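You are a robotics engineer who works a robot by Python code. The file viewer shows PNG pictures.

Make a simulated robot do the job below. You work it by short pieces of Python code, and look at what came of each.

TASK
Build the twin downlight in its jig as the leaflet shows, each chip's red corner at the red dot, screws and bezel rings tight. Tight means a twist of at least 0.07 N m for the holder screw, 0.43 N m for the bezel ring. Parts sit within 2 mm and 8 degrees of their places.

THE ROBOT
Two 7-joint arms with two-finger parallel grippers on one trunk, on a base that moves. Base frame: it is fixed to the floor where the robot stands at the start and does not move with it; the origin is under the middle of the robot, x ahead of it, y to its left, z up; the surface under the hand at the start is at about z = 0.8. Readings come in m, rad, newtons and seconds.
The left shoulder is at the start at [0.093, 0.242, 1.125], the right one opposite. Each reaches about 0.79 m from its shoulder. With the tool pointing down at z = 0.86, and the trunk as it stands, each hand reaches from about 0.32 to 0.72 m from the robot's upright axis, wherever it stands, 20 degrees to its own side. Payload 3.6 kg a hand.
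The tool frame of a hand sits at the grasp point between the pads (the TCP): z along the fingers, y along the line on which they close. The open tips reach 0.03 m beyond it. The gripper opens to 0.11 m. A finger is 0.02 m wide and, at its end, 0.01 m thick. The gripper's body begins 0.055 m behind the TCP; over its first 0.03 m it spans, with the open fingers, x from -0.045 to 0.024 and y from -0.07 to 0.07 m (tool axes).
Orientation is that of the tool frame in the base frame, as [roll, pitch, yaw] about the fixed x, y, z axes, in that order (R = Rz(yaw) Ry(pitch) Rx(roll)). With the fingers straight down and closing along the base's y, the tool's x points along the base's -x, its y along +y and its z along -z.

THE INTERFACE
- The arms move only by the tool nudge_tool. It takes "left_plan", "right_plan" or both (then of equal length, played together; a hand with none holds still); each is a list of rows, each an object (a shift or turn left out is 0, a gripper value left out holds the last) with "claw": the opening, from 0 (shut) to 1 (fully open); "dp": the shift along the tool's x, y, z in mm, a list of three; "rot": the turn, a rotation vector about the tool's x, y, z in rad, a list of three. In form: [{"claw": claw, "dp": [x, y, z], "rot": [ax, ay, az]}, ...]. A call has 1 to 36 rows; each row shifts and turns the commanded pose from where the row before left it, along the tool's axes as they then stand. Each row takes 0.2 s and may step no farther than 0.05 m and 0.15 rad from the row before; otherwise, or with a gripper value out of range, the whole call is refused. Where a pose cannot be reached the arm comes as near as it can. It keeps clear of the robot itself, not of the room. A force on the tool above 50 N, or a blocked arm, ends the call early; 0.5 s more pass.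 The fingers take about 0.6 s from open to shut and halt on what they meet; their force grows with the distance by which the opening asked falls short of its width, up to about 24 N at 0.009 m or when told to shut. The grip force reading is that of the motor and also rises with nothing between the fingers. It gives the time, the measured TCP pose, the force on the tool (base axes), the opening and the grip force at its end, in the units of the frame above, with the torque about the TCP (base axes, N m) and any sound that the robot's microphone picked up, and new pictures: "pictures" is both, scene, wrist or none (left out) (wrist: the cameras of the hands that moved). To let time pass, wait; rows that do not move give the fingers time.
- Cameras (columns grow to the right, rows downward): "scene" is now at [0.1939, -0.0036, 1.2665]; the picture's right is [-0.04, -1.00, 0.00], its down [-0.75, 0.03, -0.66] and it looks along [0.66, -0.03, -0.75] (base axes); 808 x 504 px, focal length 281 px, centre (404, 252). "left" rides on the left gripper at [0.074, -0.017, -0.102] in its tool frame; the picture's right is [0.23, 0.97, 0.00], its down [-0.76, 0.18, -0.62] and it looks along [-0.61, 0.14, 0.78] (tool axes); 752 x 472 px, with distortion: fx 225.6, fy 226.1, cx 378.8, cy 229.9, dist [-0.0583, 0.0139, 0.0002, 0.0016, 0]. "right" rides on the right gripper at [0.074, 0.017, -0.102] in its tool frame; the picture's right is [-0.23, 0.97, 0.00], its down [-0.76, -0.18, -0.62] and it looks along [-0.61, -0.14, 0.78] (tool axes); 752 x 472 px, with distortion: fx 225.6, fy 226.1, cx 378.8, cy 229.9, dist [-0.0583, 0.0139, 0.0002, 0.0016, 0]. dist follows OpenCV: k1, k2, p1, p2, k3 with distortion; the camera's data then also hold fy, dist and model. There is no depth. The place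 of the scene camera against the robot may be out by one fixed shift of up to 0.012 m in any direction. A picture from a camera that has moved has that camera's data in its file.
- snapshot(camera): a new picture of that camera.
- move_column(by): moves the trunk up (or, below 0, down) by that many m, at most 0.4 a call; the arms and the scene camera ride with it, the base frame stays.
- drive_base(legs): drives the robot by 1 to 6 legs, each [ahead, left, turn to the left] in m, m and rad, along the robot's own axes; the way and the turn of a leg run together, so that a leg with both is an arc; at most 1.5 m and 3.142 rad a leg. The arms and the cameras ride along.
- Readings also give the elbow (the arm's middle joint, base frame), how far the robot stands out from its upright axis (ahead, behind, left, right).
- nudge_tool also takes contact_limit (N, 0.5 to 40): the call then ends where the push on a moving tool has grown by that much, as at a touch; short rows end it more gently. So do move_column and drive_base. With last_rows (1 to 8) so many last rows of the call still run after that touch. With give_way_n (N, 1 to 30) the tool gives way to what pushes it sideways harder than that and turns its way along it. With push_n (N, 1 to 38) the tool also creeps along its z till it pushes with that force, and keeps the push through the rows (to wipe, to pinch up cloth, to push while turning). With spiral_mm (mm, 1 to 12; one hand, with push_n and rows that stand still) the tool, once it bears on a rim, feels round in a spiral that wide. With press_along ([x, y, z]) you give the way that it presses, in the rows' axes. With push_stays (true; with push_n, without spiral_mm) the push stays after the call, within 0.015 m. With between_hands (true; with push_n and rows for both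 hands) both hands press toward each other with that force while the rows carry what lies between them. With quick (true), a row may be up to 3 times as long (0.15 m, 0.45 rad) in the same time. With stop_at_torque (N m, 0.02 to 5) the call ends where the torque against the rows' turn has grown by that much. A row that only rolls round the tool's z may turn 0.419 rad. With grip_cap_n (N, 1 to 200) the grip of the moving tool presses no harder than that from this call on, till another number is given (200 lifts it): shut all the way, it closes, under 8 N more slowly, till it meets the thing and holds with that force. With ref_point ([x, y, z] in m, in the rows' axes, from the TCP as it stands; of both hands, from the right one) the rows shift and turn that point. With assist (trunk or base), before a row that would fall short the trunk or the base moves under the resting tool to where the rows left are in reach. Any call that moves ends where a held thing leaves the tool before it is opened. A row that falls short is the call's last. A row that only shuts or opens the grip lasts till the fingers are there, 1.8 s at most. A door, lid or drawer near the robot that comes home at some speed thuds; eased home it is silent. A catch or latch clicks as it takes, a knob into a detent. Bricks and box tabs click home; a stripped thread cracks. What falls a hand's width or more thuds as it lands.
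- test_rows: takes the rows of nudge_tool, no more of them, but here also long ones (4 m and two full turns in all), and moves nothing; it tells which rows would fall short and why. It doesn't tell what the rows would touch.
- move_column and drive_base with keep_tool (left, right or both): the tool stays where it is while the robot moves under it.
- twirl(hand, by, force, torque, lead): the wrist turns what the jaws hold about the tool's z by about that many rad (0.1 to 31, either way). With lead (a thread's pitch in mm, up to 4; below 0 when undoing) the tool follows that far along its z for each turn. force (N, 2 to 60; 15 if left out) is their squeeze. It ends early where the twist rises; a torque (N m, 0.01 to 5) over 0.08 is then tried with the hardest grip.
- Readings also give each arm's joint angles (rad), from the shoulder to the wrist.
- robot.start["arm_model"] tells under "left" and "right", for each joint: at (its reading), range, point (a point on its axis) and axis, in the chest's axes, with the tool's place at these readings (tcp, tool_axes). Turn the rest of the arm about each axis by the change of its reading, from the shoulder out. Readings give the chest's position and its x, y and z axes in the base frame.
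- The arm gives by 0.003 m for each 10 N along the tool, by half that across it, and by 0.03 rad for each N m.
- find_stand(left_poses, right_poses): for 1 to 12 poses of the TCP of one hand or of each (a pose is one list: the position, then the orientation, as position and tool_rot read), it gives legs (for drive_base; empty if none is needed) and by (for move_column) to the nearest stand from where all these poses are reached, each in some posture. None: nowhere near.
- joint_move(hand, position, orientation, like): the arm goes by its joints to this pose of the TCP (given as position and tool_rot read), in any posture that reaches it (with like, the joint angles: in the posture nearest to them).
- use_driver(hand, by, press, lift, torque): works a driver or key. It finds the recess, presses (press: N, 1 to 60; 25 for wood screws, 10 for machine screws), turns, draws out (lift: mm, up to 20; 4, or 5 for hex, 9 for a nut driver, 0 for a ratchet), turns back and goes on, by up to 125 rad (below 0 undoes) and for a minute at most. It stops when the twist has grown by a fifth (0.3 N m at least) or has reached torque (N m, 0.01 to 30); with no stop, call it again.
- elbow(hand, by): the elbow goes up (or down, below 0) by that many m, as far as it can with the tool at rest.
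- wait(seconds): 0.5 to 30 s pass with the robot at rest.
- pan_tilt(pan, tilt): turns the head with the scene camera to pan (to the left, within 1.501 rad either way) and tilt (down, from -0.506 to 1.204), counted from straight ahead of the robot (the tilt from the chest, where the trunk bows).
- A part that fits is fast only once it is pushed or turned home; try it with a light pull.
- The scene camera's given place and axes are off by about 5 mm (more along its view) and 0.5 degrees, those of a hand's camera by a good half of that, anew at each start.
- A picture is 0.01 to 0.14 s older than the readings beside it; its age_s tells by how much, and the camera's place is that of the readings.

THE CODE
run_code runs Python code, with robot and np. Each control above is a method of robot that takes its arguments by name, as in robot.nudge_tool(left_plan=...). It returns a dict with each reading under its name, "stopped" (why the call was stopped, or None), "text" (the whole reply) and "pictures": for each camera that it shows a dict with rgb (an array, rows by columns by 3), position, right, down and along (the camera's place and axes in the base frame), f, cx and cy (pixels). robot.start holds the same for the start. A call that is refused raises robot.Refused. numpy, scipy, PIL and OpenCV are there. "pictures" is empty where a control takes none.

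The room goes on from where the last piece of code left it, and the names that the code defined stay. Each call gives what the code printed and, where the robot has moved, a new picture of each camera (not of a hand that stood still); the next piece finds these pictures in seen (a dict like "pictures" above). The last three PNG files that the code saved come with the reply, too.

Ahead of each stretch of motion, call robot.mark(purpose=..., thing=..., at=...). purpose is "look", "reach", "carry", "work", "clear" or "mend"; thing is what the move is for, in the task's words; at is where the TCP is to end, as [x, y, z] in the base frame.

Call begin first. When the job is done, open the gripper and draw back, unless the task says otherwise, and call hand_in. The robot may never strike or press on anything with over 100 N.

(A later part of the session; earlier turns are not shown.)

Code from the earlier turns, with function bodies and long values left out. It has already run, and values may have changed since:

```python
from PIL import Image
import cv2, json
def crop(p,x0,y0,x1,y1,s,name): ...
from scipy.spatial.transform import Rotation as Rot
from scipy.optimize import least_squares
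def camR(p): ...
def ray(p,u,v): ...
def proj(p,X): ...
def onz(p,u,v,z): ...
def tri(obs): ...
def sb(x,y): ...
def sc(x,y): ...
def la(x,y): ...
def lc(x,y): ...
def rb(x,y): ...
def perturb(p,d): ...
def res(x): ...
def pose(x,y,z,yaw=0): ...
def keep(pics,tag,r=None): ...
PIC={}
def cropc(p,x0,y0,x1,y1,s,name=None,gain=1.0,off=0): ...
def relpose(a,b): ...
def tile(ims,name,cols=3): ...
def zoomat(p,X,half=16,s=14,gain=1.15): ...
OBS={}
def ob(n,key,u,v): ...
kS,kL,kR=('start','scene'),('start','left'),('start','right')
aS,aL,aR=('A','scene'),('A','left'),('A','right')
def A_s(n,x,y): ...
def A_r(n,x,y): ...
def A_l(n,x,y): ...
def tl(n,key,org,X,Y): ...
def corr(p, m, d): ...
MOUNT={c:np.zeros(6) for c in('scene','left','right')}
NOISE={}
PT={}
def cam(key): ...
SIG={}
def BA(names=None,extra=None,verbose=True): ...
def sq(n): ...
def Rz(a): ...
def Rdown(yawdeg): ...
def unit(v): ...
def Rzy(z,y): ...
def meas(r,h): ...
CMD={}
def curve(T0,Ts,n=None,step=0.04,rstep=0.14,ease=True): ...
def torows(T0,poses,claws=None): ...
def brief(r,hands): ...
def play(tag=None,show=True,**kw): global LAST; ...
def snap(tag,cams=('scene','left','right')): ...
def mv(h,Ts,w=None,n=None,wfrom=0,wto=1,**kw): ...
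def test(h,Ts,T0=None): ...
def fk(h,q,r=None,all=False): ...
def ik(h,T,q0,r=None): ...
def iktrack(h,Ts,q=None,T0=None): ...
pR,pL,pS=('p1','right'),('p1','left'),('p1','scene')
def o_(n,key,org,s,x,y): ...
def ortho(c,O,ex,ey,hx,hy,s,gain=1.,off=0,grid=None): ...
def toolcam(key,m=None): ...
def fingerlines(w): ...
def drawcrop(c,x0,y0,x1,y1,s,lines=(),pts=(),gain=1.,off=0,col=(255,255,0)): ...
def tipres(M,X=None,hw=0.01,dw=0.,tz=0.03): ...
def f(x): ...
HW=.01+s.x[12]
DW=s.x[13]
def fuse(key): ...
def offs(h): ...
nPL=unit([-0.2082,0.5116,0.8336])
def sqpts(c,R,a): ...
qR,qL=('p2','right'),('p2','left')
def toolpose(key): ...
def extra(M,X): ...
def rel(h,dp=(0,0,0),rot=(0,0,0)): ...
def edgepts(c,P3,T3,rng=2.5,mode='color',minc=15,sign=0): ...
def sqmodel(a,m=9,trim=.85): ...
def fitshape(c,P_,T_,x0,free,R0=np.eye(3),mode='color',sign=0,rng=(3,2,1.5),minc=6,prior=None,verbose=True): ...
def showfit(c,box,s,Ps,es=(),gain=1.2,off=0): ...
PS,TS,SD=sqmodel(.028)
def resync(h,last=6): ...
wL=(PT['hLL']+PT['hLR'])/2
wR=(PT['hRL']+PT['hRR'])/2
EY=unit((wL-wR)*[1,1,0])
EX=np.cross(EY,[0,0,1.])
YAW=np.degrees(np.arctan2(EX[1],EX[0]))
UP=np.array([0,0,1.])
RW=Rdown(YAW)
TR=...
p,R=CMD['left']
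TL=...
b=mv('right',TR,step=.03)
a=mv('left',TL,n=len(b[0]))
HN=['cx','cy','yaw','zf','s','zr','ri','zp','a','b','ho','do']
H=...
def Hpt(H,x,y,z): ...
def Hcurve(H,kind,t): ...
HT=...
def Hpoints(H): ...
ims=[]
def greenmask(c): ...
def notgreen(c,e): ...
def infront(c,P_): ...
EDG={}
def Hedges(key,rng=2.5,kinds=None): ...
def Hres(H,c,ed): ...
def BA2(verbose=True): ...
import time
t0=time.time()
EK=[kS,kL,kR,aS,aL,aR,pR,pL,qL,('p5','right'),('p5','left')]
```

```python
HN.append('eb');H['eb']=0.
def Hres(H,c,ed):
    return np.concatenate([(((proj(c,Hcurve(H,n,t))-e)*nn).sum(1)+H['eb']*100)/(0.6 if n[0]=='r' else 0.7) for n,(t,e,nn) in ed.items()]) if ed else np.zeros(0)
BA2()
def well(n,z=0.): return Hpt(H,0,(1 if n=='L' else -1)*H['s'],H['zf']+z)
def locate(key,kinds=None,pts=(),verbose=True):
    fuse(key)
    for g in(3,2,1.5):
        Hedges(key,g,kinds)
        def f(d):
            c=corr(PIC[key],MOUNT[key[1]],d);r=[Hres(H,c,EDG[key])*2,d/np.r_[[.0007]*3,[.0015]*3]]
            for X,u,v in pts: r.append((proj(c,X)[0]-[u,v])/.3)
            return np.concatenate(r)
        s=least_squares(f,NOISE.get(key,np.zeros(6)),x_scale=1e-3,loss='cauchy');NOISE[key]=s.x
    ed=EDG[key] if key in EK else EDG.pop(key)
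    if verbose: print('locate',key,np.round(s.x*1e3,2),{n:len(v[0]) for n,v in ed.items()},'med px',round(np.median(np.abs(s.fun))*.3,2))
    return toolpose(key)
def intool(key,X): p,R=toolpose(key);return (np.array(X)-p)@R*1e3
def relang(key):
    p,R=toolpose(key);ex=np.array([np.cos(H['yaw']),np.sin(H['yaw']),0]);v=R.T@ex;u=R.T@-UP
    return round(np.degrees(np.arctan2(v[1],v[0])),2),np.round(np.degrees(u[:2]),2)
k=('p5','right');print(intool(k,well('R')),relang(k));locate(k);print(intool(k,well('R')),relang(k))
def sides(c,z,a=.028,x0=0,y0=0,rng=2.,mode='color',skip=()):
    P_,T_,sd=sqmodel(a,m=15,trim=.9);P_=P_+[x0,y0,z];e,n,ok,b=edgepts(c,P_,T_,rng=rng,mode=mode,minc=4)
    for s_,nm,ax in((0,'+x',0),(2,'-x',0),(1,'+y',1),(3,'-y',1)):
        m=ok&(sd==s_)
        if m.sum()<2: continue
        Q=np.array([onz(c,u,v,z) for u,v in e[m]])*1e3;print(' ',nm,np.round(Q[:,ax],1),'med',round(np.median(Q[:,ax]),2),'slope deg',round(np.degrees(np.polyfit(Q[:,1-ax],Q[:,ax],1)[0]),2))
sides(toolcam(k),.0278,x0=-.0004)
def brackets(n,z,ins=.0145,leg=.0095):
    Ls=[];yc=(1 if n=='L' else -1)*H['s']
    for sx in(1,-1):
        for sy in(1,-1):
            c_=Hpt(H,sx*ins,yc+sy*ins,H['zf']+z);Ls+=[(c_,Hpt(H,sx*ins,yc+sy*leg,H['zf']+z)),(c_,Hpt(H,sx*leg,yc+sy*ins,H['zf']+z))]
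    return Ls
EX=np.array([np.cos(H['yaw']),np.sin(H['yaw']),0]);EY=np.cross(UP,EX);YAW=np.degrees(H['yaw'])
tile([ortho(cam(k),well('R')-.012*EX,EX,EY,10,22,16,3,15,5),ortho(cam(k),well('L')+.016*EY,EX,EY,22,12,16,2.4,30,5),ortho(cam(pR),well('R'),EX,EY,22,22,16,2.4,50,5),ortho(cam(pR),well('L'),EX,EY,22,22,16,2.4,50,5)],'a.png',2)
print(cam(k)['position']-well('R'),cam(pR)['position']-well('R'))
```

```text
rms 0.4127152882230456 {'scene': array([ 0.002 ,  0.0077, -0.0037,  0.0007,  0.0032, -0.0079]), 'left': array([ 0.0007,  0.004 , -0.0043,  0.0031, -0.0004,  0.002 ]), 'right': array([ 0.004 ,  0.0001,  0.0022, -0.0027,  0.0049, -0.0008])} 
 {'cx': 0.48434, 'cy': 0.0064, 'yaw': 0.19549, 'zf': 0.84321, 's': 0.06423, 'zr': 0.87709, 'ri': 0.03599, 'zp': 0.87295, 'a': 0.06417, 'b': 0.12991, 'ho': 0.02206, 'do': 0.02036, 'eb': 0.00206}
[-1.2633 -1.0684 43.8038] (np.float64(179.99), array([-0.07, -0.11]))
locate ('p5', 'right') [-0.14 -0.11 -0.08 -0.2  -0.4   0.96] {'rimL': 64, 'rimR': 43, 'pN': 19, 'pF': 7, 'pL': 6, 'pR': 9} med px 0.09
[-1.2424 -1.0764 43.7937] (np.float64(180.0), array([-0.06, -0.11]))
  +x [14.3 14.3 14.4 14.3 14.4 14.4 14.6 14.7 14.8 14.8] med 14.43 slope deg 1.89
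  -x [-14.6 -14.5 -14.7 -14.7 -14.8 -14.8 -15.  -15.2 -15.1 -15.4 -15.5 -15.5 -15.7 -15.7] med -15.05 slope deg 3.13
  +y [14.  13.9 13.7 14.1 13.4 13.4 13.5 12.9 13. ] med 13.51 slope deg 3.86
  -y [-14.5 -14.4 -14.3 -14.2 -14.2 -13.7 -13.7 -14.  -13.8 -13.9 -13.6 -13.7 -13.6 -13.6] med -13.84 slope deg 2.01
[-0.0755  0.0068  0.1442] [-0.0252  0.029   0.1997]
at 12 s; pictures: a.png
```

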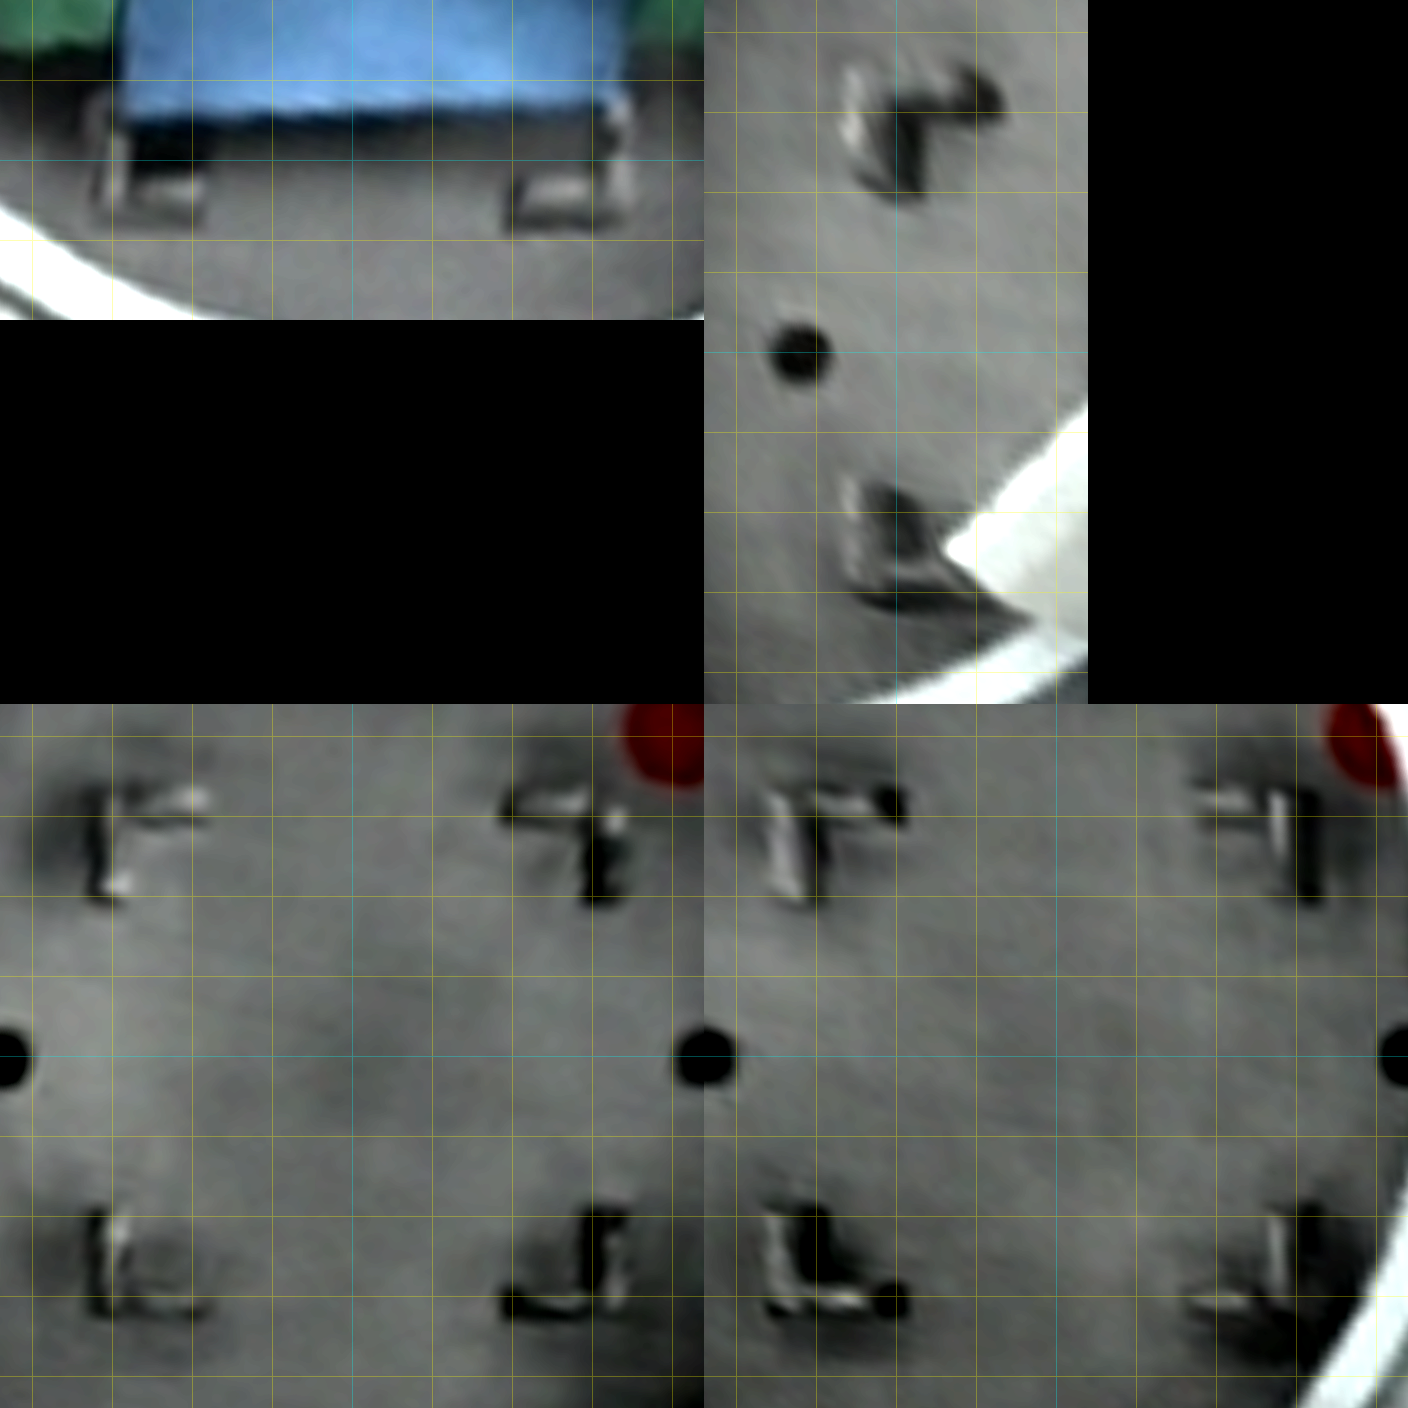

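```python
def fitheld(key,x0,a=.028,th=.001,mode='color',rng=(3,2,1.5),hide=None,minc=4,show=None,zprior=(.028,.0015)):
    c=toolcam(key);P_,T_,sd=sqmodel(a,m=21,trim=.93);hs=1 if key[1]=='right' else 3
    m=(sd!=hs)|(P_[:,0]>.0105)
    P_=P_.copy();P_[sd==0,2]+=th*.5
    pr=lambda x:np.array([x[1]/.0002,x[5]/.01,(x[2]-zprior[0])/zprior[1]])
    x,Pw,e=fitshape(c,P_[m],T_[m],x0,[0,1,2,3,4,5],mode=mode,rng=rng,minc=minc,prior=pr)
    R=Rot.from_rotvec(x[3:6]).as_matrix();C=np.array(sqpts(x[:3],R,a)[:4]);print(np.round(C*1e3,2).tolist())
    return x,showfit(c,(335,158,415,228),8.5,[Pw,C],[e],gain=1.5)
ims=[]
for t in('p4','p5'):
    x,im=fitheld((t,'right'),[0,0,.028,0,-.1,0]);ims.append(im)
xr=x
for t in('p4','p5'):
    x,im=fitheld((t,'left'),[0,0,.028,0,0,0]);ims.append(im)
xl=x
tile(ims,'a.png',2)
```

```text
fit mm [-0.49 -0.03 28.63] deg [ 4.78 -7.17  0.1 ] scale 0.0 n 64 / 65 med px 0.08
[[-14.48, 13.97, 28.05], [13.3, 13.87, 31.54], [13.5, -14.03, 29.22], [-14.28, -13.94, 25.72]]
fit mm [-0.97 -0.12 29.5 ] deg [ 5.99 -8.18  0.28] scale 0.0 n 64 / 65 med px 0.08
[[-14.99, 13.84, 28.95], [12.72, 13.76, 32.94], [13.06, -14.08, 30.04], [-14.65, -14.01, 26.05]]
fit mm [ 0.03 -0.07 26.8 ] deg [2.18 1.1  0.97] scale 0.0 n 58 / 65 med px 0.12
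[[-14.2, 13.67, 27.6], [13.79, 14.15, 27.08], [14.25, -13.82, 26.0], [-13.74, -14.3, 26.53]]
fit mm [-0.11 -0.   27.8 ] deg [ 1.01 -0.24  0.44] scale 0.0 n 62 / 65 med px 0.13
[[-14.22, 13.89, 27.98], [13.78, 14.1, 28.1], [14.0, -13.89, 27.61], [-14.0, -14.11, 27.49]]
at 12 s; pictures: a.png
```

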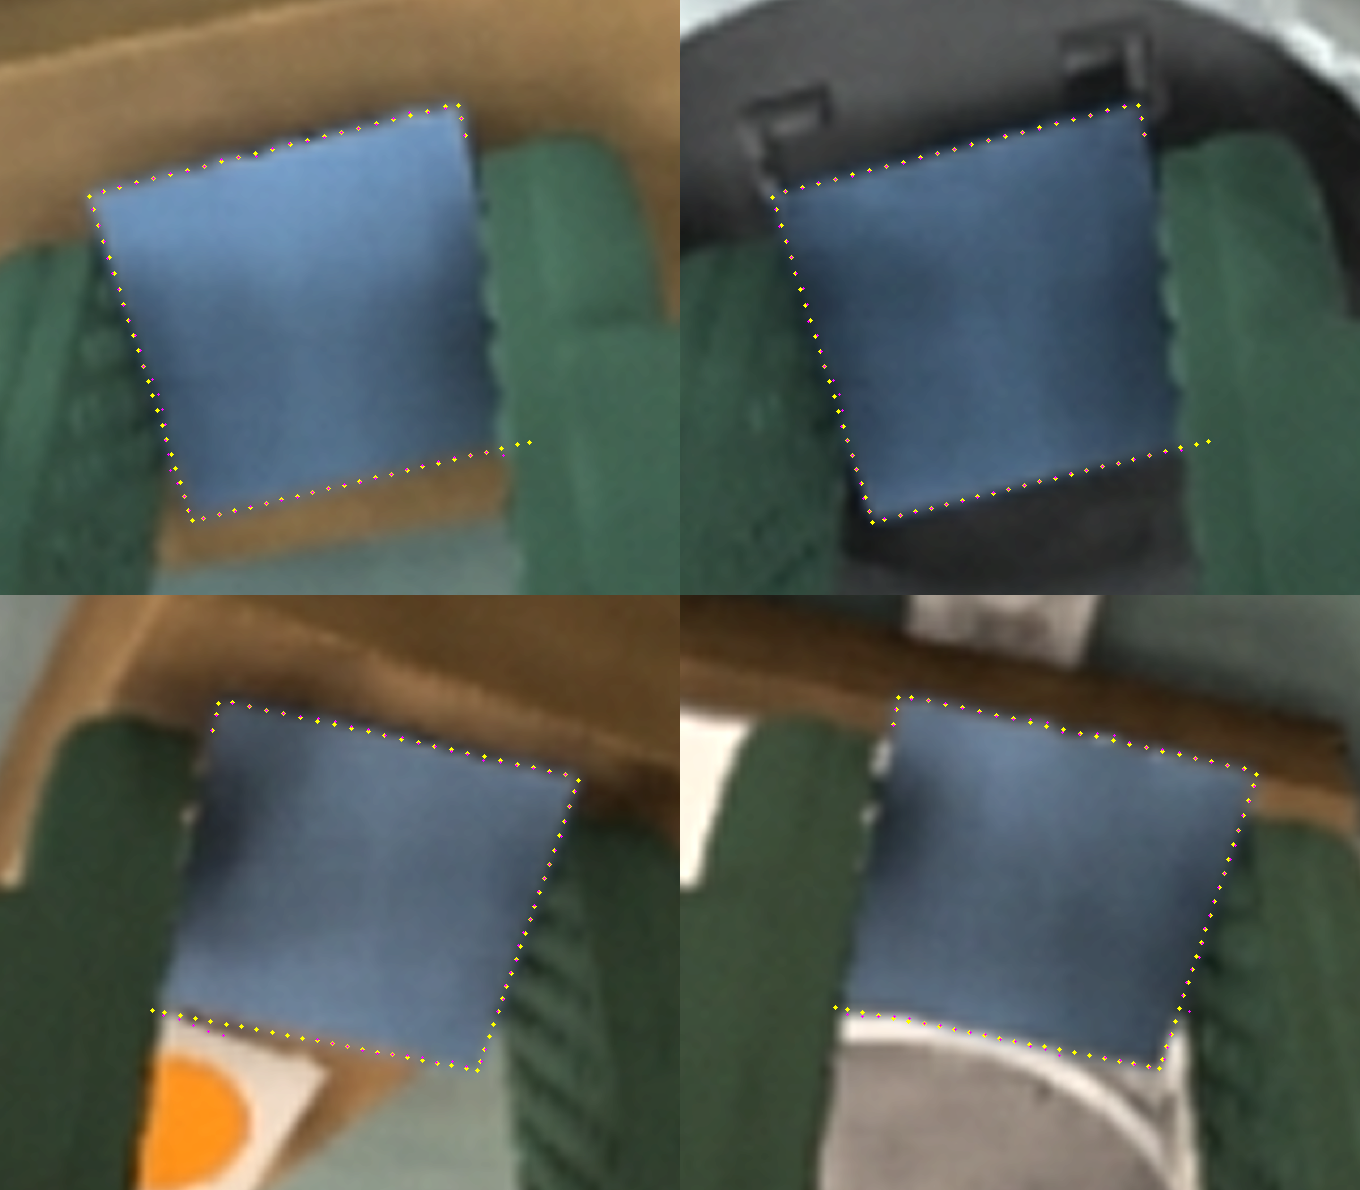

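```python
r=play('p6',right=mv('right',[rel('right',(-0.5,-0.95,7.3))],n=2))
k=('p6','right');locate(k);print(intool(k,well('R')),relang(k))
x,im=fitheld(k,xr)
tile([im,drawcrop(cam(k),335,158,415,228,8.5,brackets('R',.0025,.0146),gain=2)],'a.png',2)
```

```text
t 13.1 stopped: None
right pos [ 0.4964 -0.0577  0.8781] err mm [-0.9 -0.4 -1.9] rot err [0.0012 0.0023 0.0004] F [-0.9, 0.1, 0.7] T [-0.01, 0.0, 0.04] w 0.0275 g 3.6 q [1.876, 0.501, -1.871, 2.162, -2.1, 1.562, -1.936]
  > right joints allow a turn about the tool's z of: [5.411, -1.222]
locate ('p6', 'right') [-0.42 -0.58  1.98 -0.2  -0.15  0.3 ] {'rimL': 64, 'rimR': 42, 'pN': 18, 'pF': 7, 'pL': 5, 'pR': 9} med px 0.08
[-0.4845  0.5104 37.4207] (np.float64(-179.97), array([-0.08, -0.13]))
fit mm [-0.68 -0.07 28.86] deg [ 5.3  -6.77  0.11] scale 0.0 n 62 / 65 med px 0.09
[[-14.68, 13.92, 28.5], [13.12, 13.82, 31.8], [13.33, -14.06, 29.22], [-14.48, -13.96, 25.92]]
at 13 s; pictures: scene, right, a.png
```

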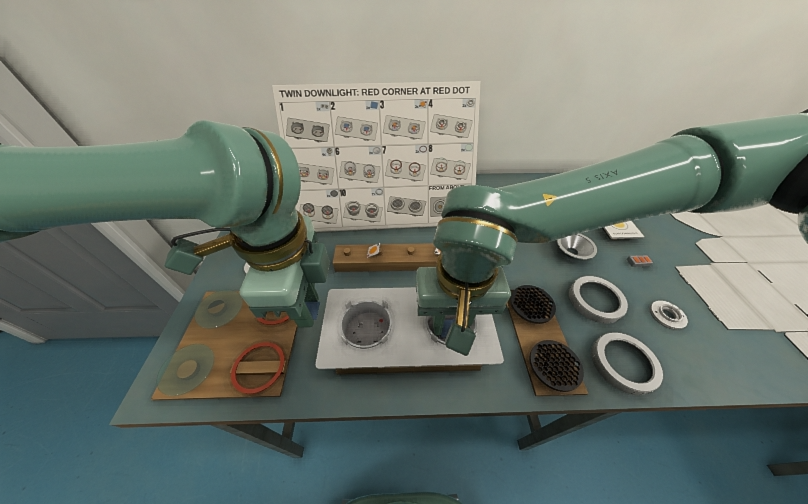

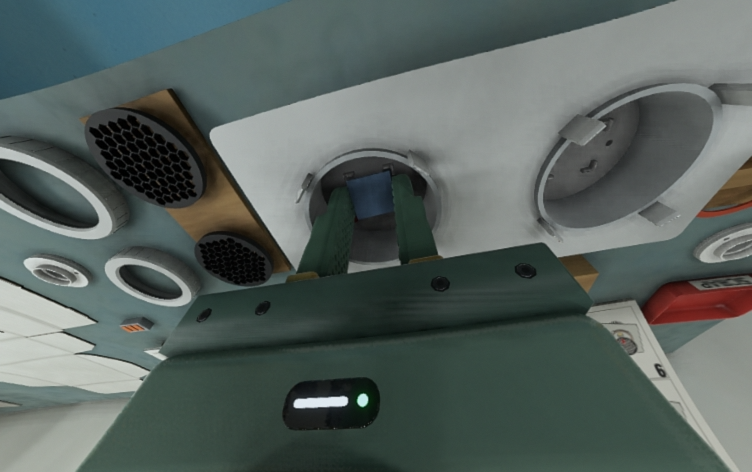

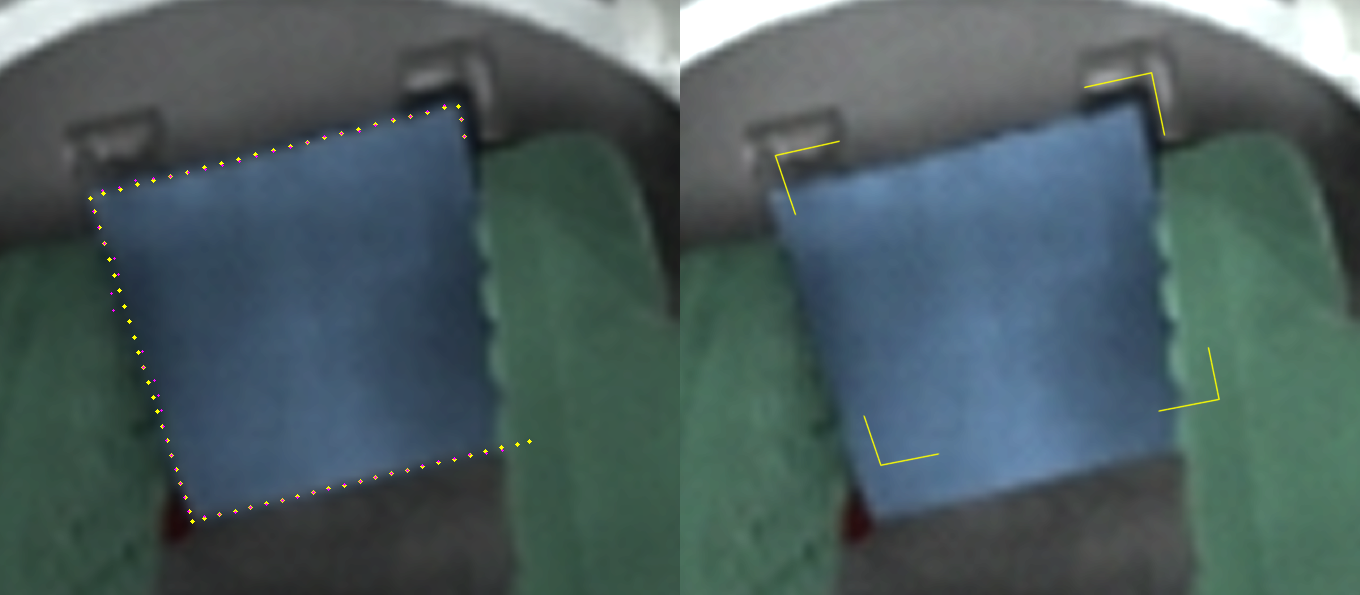

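```python
r=play('p7',right=([rel('right',(0.15,0.5,1.2)),rel('right',(0.15,0.5,3.6))],None))
k=('p7','right');locate(k);print(intool(k,well('R')),relang(k))
x,im=fitheld(k,xr)
tile([im,drawcrop(cam(k),335,158,415,228,8.5,brackets('R',.003,.0144),gain=2)],'a.png',2)
```

```text
t 13.7 stopped: None
right pos [ 0.4953 -0.0586  0.8762] err mm [-1.7 -1.7 -0.2] rot err [0.0012 0.0023 0.0004] F [0.4, 0.2, 2.7] T [-0.05, -0.02, 0.0] w 0.0275 g 3.8 q [1.869, 0.499, -1.876, 2.161, -2.107, 1.557, -1.932]
  > right joints allow a turn about the tool's z of: [5.411, -1.222]
locate ('p7', 'right') [ 1.01  0.84  0.7  -0.71 -0.13  0.34] {'rimL': 64, 'rimR': 43, 'pN': 18, 'pF': 8, 'pL': 5, 'pR': 10} med px 0.08
[-0.0605  0.1844 34.2749] (np.float64(-179.99), array([-0.05, -0.13]))
fit mm [-0.27  0.41 27.91] deg [ 7.24 -4.78  1.05] scale 0.0 n 58 / 65 med px 0.13
[[-14.55, 14.12, 28.48], [13.35, 14.48, 30.84], [14.0, -13.29, 27.34], [-13.89, -13.66, 24.98]]
at 14 s; pictures: scene, a.png
```

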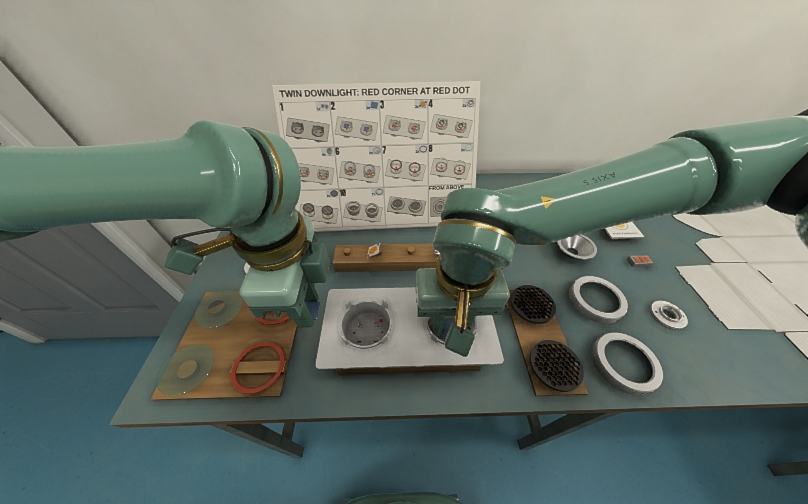

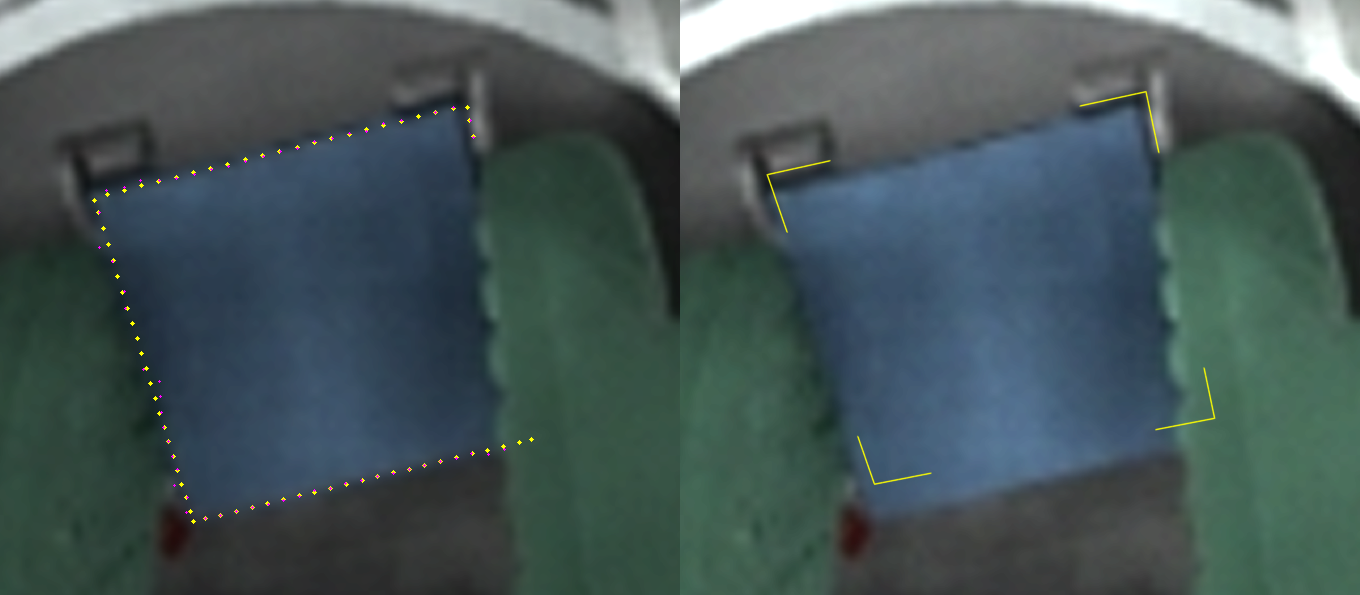

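```python
a=rel('right',(0.6,0.1,-0.3))
r=play('p8',right=([a,a],None))
k=('p8','right');locate(k);print(intool(k,well('R')),relang(k))
v=intool(k,well('R'))
i1=drawcrop(cam(k),335,158,415,228,8.5,brackets('R',.003,.0144),gain=2)
if abs(v[0]+0.68)<0.35 and abs(v[1]+0.07)<0.35:
    r=play('p9',right=([a],[0.034]))
    tile([i1,cropc(PIC['p9','right'],335,158,415,228,8.5,gain=2)],'a.png',2)
else: tile([i1],'a.png',1)
```

```text
t 14.2 stopped: None
right pos [ 0.4953 -0.0586  0.8762] err mm [-1.1 -1.7 -0.5] rot err [0.0002 0.0021 0.0004] F [-0.3, -0.9, 1.0] T [-0.06, 0.01, -0.05] w 0.0275 g 3.4 q [1.871, 0.499, -1.876, 2.161, -2.105, 1.557, -1.934]
  > right joints allow a turn about the tool's z of: [5.411, -1.222]
locate ('p8', 'right') [ 0.57  0.79 -0.18 -0.9  -0.43  0.69] {'rimL': 64, 'rimR': 43, 'pN': 18, 'pF': 7, 'pL': 4, 'pR': 10} med px 0.09
[-0.4292  0.1859 33.4619] (np.float64(-179.97), array([-0.05, -0.06]))
t 14.8 stopped: None
right pos [ 0.4954 -0.0572  0.8755] err mm [-1.  -0.3 -1.2] rot err [0.0002 0.0011 0.0014] F [-1.0, 0.3, 0.2] T [0.02, 0.02, 0.0] w 0.0337 g 0.1 q [1.869, 0.497, -1.876, 2.161, -2.107, 1.557, -1.932]
  > right joints allow a turn about the tool's z of: [5.411, -1.222]
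at 15 s; pictures: scene, right, a.png
```

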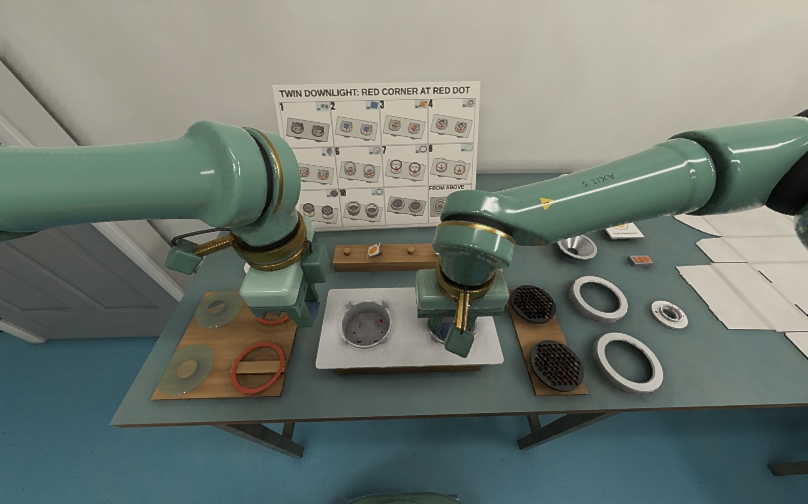

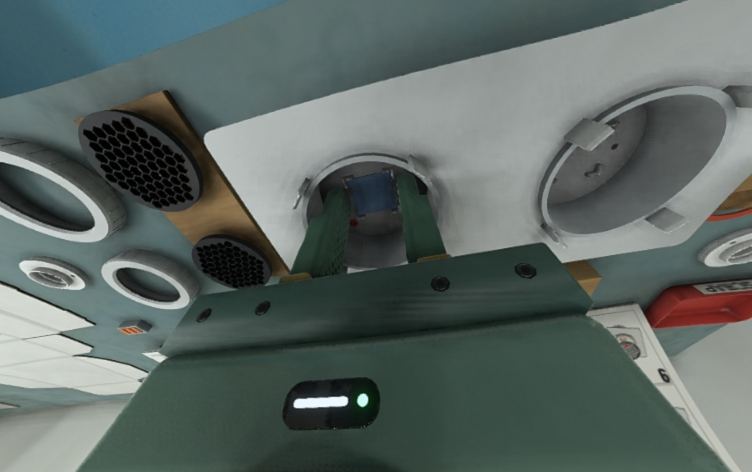

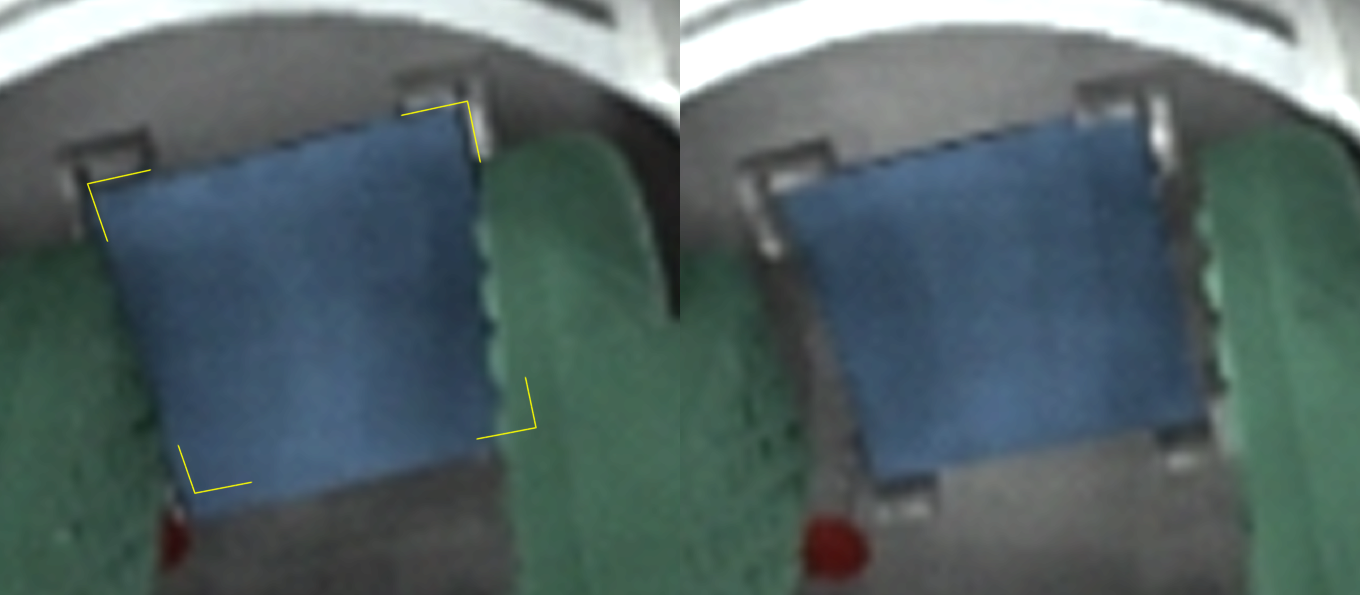

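```python
def fitflat(key,n,z,a=.028,mode='color',free=[0,1,2,3,4,5],rng=(2,1.5,1.5),minc=4,trim=.62):
    c=cam(key);P_,T_,sd=sqmodel(a,m=11,trim=trim);R0=Rz(H['yaw'])
    x,Pw,e=fitshape(c,P_,T_,well(n,z),free,R0=R0,mode=mode,rng=rng,minc=minc,verbose=False)
    print('in well',n,np.round(R0.T@(x[:3]-well(n))*1e3,2),'deg',np.round(np.degrees(x[3:6]),2),len(e));return x,Pw,e
k=('p9','right');locate(k);fitflat(k,'R',.001,mode=(-.5,0,.5),minc=2);fitflat(k,'R',.001,mode=(-.5,0,.5),minc=2,free=[0,1,5])
locate(('p5','left'));resync('right',3);resync('left',1)
robot.mark(purpose='carry',thing='left thermal pad',at=list(well('L',.034)))
cR=np.array([.6697,-.0347,.8423]);RC=Rdown(-11.15);p,R=CMD['right']
TR=[(p+[0,0,.03],R),(p+[.008,0,.06],R),(np.array([.60,-.044,.937]),Rdown(-3)),(cR+[-.012,-.002,.07],RC),(cR+[0,0,.041],RC)]
b=mv('right',TR,w=0.040,wfrom=.3,wto=.7,step=.03);n=len(b[0])
RL=Rdown(YAW-90)
TL=[(well('L',.094)+.012*EY,RL),(well('L',.07),RL),(well('L',.040),RL)]
a=mv('left',TL,n=n-3,step=.03);a=([tuple(CMD['left'])]*3+a[0],None);print(n,len(a[0]))
r=play('q1',left=a,right=b)
k=('q1','left');locate(k);print(intool(k,well('L')),relang(k))
x,im=fitheld(k,xl)
tile([im,drawcrop(cam(k),335,158,415,228,8.5,brackets('L',.003,.0144),gain=2),cropc(PIC['q1','right'],335,148,415,218,8.5,gain=1.1)],'a.png',2)
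```

```text
locate ('p9', 'right') [ 0.39  0.14 -0.08 -1.4   0.37  0.41] {'rimL': 64, 'rimR': 33, 'pN': 18, 'pF': 7, 'pL': 4, 'pR': 9} med px 0.09
in well R [ 0.56 -0.37 -0.52] deg [-0.2  -0.16  0.59] 44
in well R [-0.26 -0.15  1.  ] deg [0.   0.   0.17] 44
locate ('p5', 'left') [ 0.74 -0.77  0.32 -0.42 -0.59 -0.37] {'rimL': 26, 'pN': 8, 'pL': 4} med px 0.07
resync right [-0.2026 -0.0092  0.0874] [0.001  0.0014 0.0019]
resync left [-0.3792  2.1104  1.2823] [-0.0014 -0.0008 -0.002 ]
10 10
t 17.3 stopped: None
left pos [0.4736 0.0659 0.8834] err mm [ 1.7 -3.5  0.2] rot err [0.0016 0.002  0.0037] F [0.5, 0.5, 0.7] T [-0.02, -0.01, 0.0] w 0.0275 g 3.9 q [1.62, 0.375, -1.59, 2.054, 2.025, -1.913, 0.723]
right pos [ 0.6701 -0.0356  0.8816] err mm [ 0.4 -0.9 -1.7] rot err [ 0.0016 -0.0003 -0.003 ] F [-0.3, -0.3, -0.8] T [-0.02, 0.0, -0.02] w 0.0398 g 0.2 q [1.848, 0.372, -1.854, 1.44, -1.934, 1.58, -2.161]
  > left joints allow a turn about the tool's z of: [4.189, -2.443]
  > right joints allow a turn about the tool's z of: [5.585, -0.873]
locate ('q1', 'left') [ 0.64  0.24 -0.61  0.43 -0.25  0.05] {'rimL': 48, 'pN': 11, 'pF': 10, 'pL': 12} med px 0.08
[ 2.6316 -1.1876 40.1702] (np.float64(90.23), array([-0.12,  0.14]))
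fit mm [-0.32  0.01 27.83] deg [ 0.77 -0.38  0.12] scale 0.0 n 60 / 65 med px 0.12
[[-14.35, 13.98, 27.93], [13.65, 14.04, 28.11], [13.71, -13.96, 27.73], [-14.28, -14.02, 27.55]]
at 17 s; pictures: scene, right, left, a.png
```

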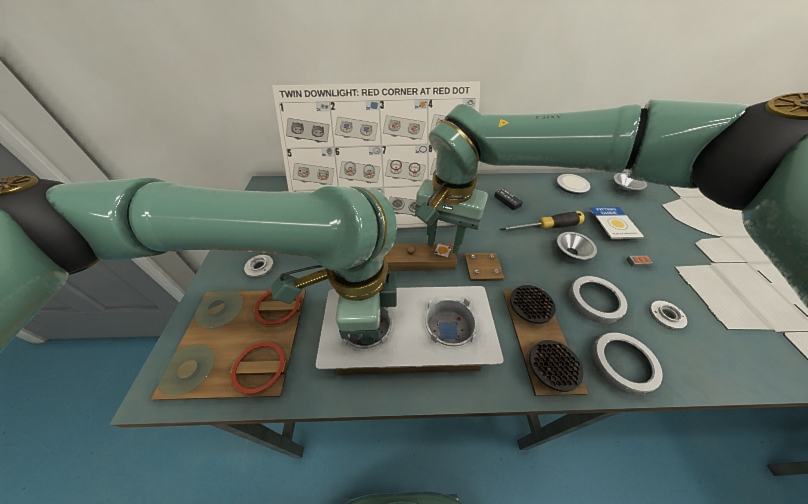

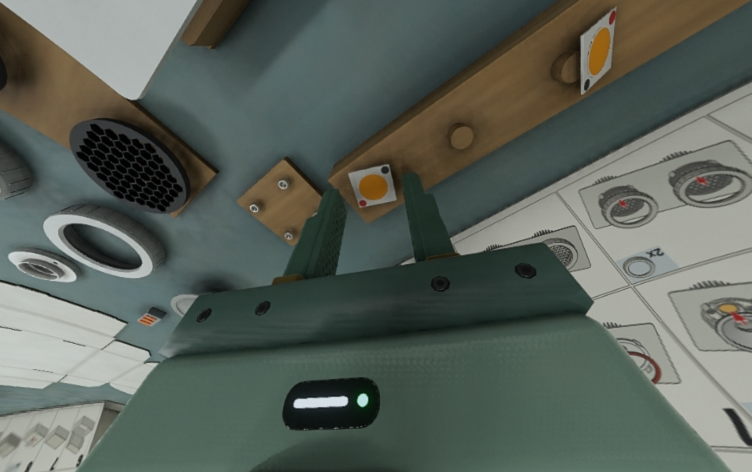

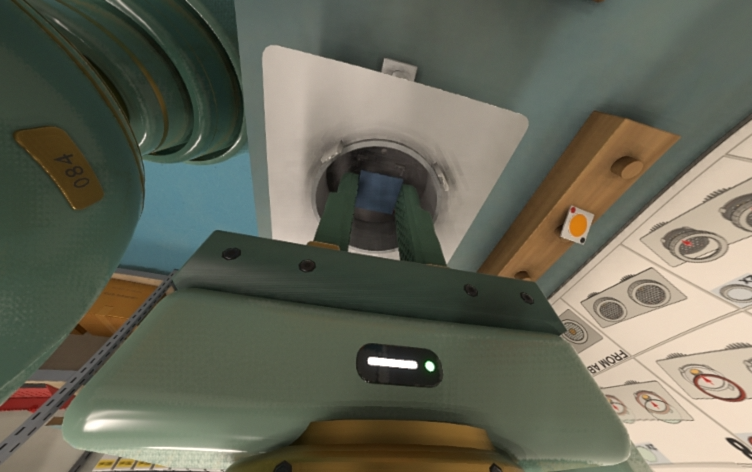

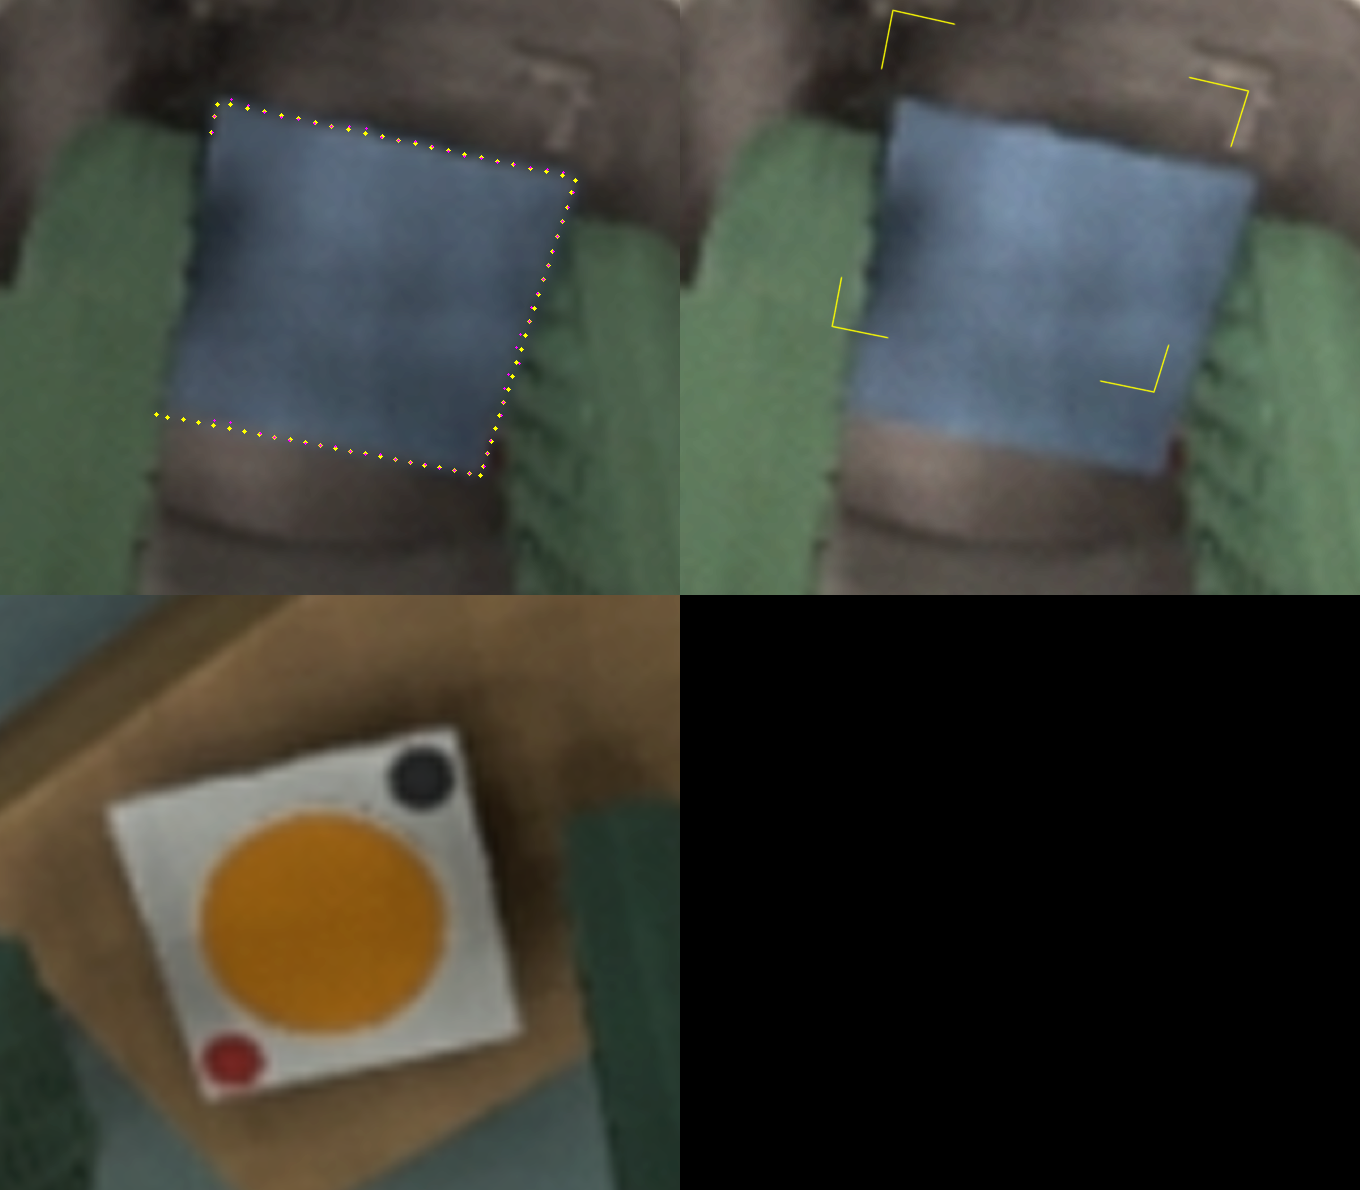

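```python
def blob(c,X,r,chan,sign=1,frac=.5):
    """centroid of a blob near the projection of X, within r px"""
    u,v=proj(c,X)[0] if len(X)==3 else X
    a=c['rgb'].astype(float)@np.array(chan,float)*sign;yy,xx=np.mgrid[:a.shape[0],:a.shape[1]]
    for _ in range(4):
        m=(xx-u)**2+(yy-v)**2<=r*r;lo,hi=np.percentile(a[m],15),np.percentile(a[m],97);w=np.clip((a[m]-lo)/(hi-lo+1e-9)-(frac-.25),0,.5)
        u,v=(w*xx[m]).sum()/w.sum(),(w*yy[m]).sum()/w.sum()
    return u,v
def locpts(key,pts,sig=.3):
    fuse(key)
    def f(d):
        c=corr(PIC[key],MOUNT[key[1]],d);return np.concatenate([(proj(c,X)[0]-[u,v])/sig for X,u,v in pts]+[d/np.r_[[.0005]*3,[.0012]*3]])
    s=least_squares(f,np.zeros(6),x_scale=1e-3,loss='soft_l1');NOISE[key]=s.x;print('locpts',np.round(s.x*1e3,2),np.round(s.fun[:-6]*sig,1))
k=('q1','right');fuse(k);c=cam(k)
pts=[(PT['chipR'],*blob(c,PT['chipR'],18,(.5,0,-.5))),(PT['cRred'],335+233/8.5,148+(1061-595)/8.5),(PT['cRblk'],335+421/8.5,148+(778-595)/8.5),(PT['chipL'],*blob(c,PT['chipL'],28,(.5,0,-.5),frac=.7)),(PT['scr3'],*blob(c,PT['scr3'],7,(0,0,1))),(PT['scr4'],*blob(c,PT['scr4'],7,(0,0,1)))]
locpts(k,pts);print(intool(k,PT['chipR']),np.round([intool(k,PT['chipR'+x]) for x in'abcd'],1))
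x,Pw,e=fitshape(toolcam(k),PS,TS,[0,0,.04],[0,1,2,5],rng=(4,2,1.5))
x,Pw,e=fitshape(toolcam(k),PS,TS,[0,0,.040],[0,1,5,6],rng=(4,2,1.5))
x,Pw,e=fitshape(toolcam(k),PS,TS,[0,0,.040],[0,1,3,4,5,6],rng=(4,2,1.5))
```

```text
locpts [-0.33  0.02 -1.05  0.64  0.41 -1.92] [ 0.1 -0.1 -0.3  0.4 -0.  -0.3  0.   0.2 -0.  -0.2  0.1 -0.2]
[ 0.5431  0.3483 39.5311] [[ 14.7  14.6  39.7]
 [-13.6  14.8  39.6]
 [-13.8 -13.6  39.6]
 [ 14.6 -13.7  39.6]]
fit mm [ 0.34  0.26 39.75] deg [ 0.    0.   -0.51] scale 0.0 n 34 / 36 med px 0.06
fit mm [ 0.21  0.22 40.  ] deg [ 0.    0.   -0.51] scale 0.0018 n 34 / 36 med px 0.06
fit mm [ 0.22  0.22 40.  ] deg [-0.21 -0.48 -0.62] scale 0.0001 n 34 / 36 med px 0.07
at 17 s; pictures: none, as the robot has not moved
```

```python
r=play('q2',left=([rel('left',(2.4,-1.0,2.5)),rel('left',(2.8,-1.2,5.0)),rel('left',(2.8,-1.2,6.1))],None),right=mv('right',[rel('right',(0.35,0.27,12.2),(0,0,-.009))],n=3))
k=('q2','left');locate(k);print(intool(k,well('L')),relang(k))
x,im=fitheld(k,xl)
k2=('q2','right');fuse(k2)
x,Pw,e=fitshape(toolcam(k2),PS,TS,[0,0,.028],[0,1,2,5],rng=(4,2,1.5))
tile([im,drawcrop(cam(k),335,158,415,228,8.5,brackets('L',.003,.0144),gain=2),showfit(toolcam(k2),(335,158,415,228),8.5,[Pw],[e])],'a.png',2)
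```

```text
t 18.3 stopped: None
left pos [0.4715 0.0704 0.8768] err mm [ 1.4 -1.5 -0.3] rot err [0.0016 0.002  0.0037] F [-0.1, -1.2, -0.2] T [-0.01, -0.01, -0.02] w 0.0275 g 4.3 q [1.602, 0.386, -1.595, 2.061, 2.002, -1.908, 0.717]
right pos [ 0.669  -0.0345  0.8701] err mm [-0.4 -0.1 -1. ] rot err [ 0.0024 -0.0015 -0.001 ] F [-0.5, -0.5, 0.2] T [-0.01, -0.01, 0.02] w 0.0398 g 0.1 q [1.827, 0.367, -1.861, 1.435, -1.944, 1.557, -2.157]
  > left joints allow a turn about the tool's z of: [4.189, -2.443]
  > right joints allow a turn about the tool's z of: [5.585, -0.873]
locate ('q2', 'left') [ 1.13 -0.11  0.33 -0.28 -0.42 -0.17] {'rimL': 38, 'pN': 9, 'pF': 9, 'pL': 12} med px 0.08
[-0.7274  0.522  33.5534] (np.float64(90.22), array([-0.12,  0.16]))
fit mm [-0.41  0.02 28.13] deg [-0.97 -0.08  0.18] scale 0.0 n 55 / 65 med px 0.09
[[-14.46, 13.98, 27.87], [13.54, 14.07, 27.91], [13.63, -13.93, 28.38], [-14.37, -14.02, 28.34]]
fit mm [-0.55 -0.69 27.95] deg [0.   0.   0.26] scale 0.0 n 35 / 36 med px 0.12
at 18 s; pictures: scene, right, left, a.png
```

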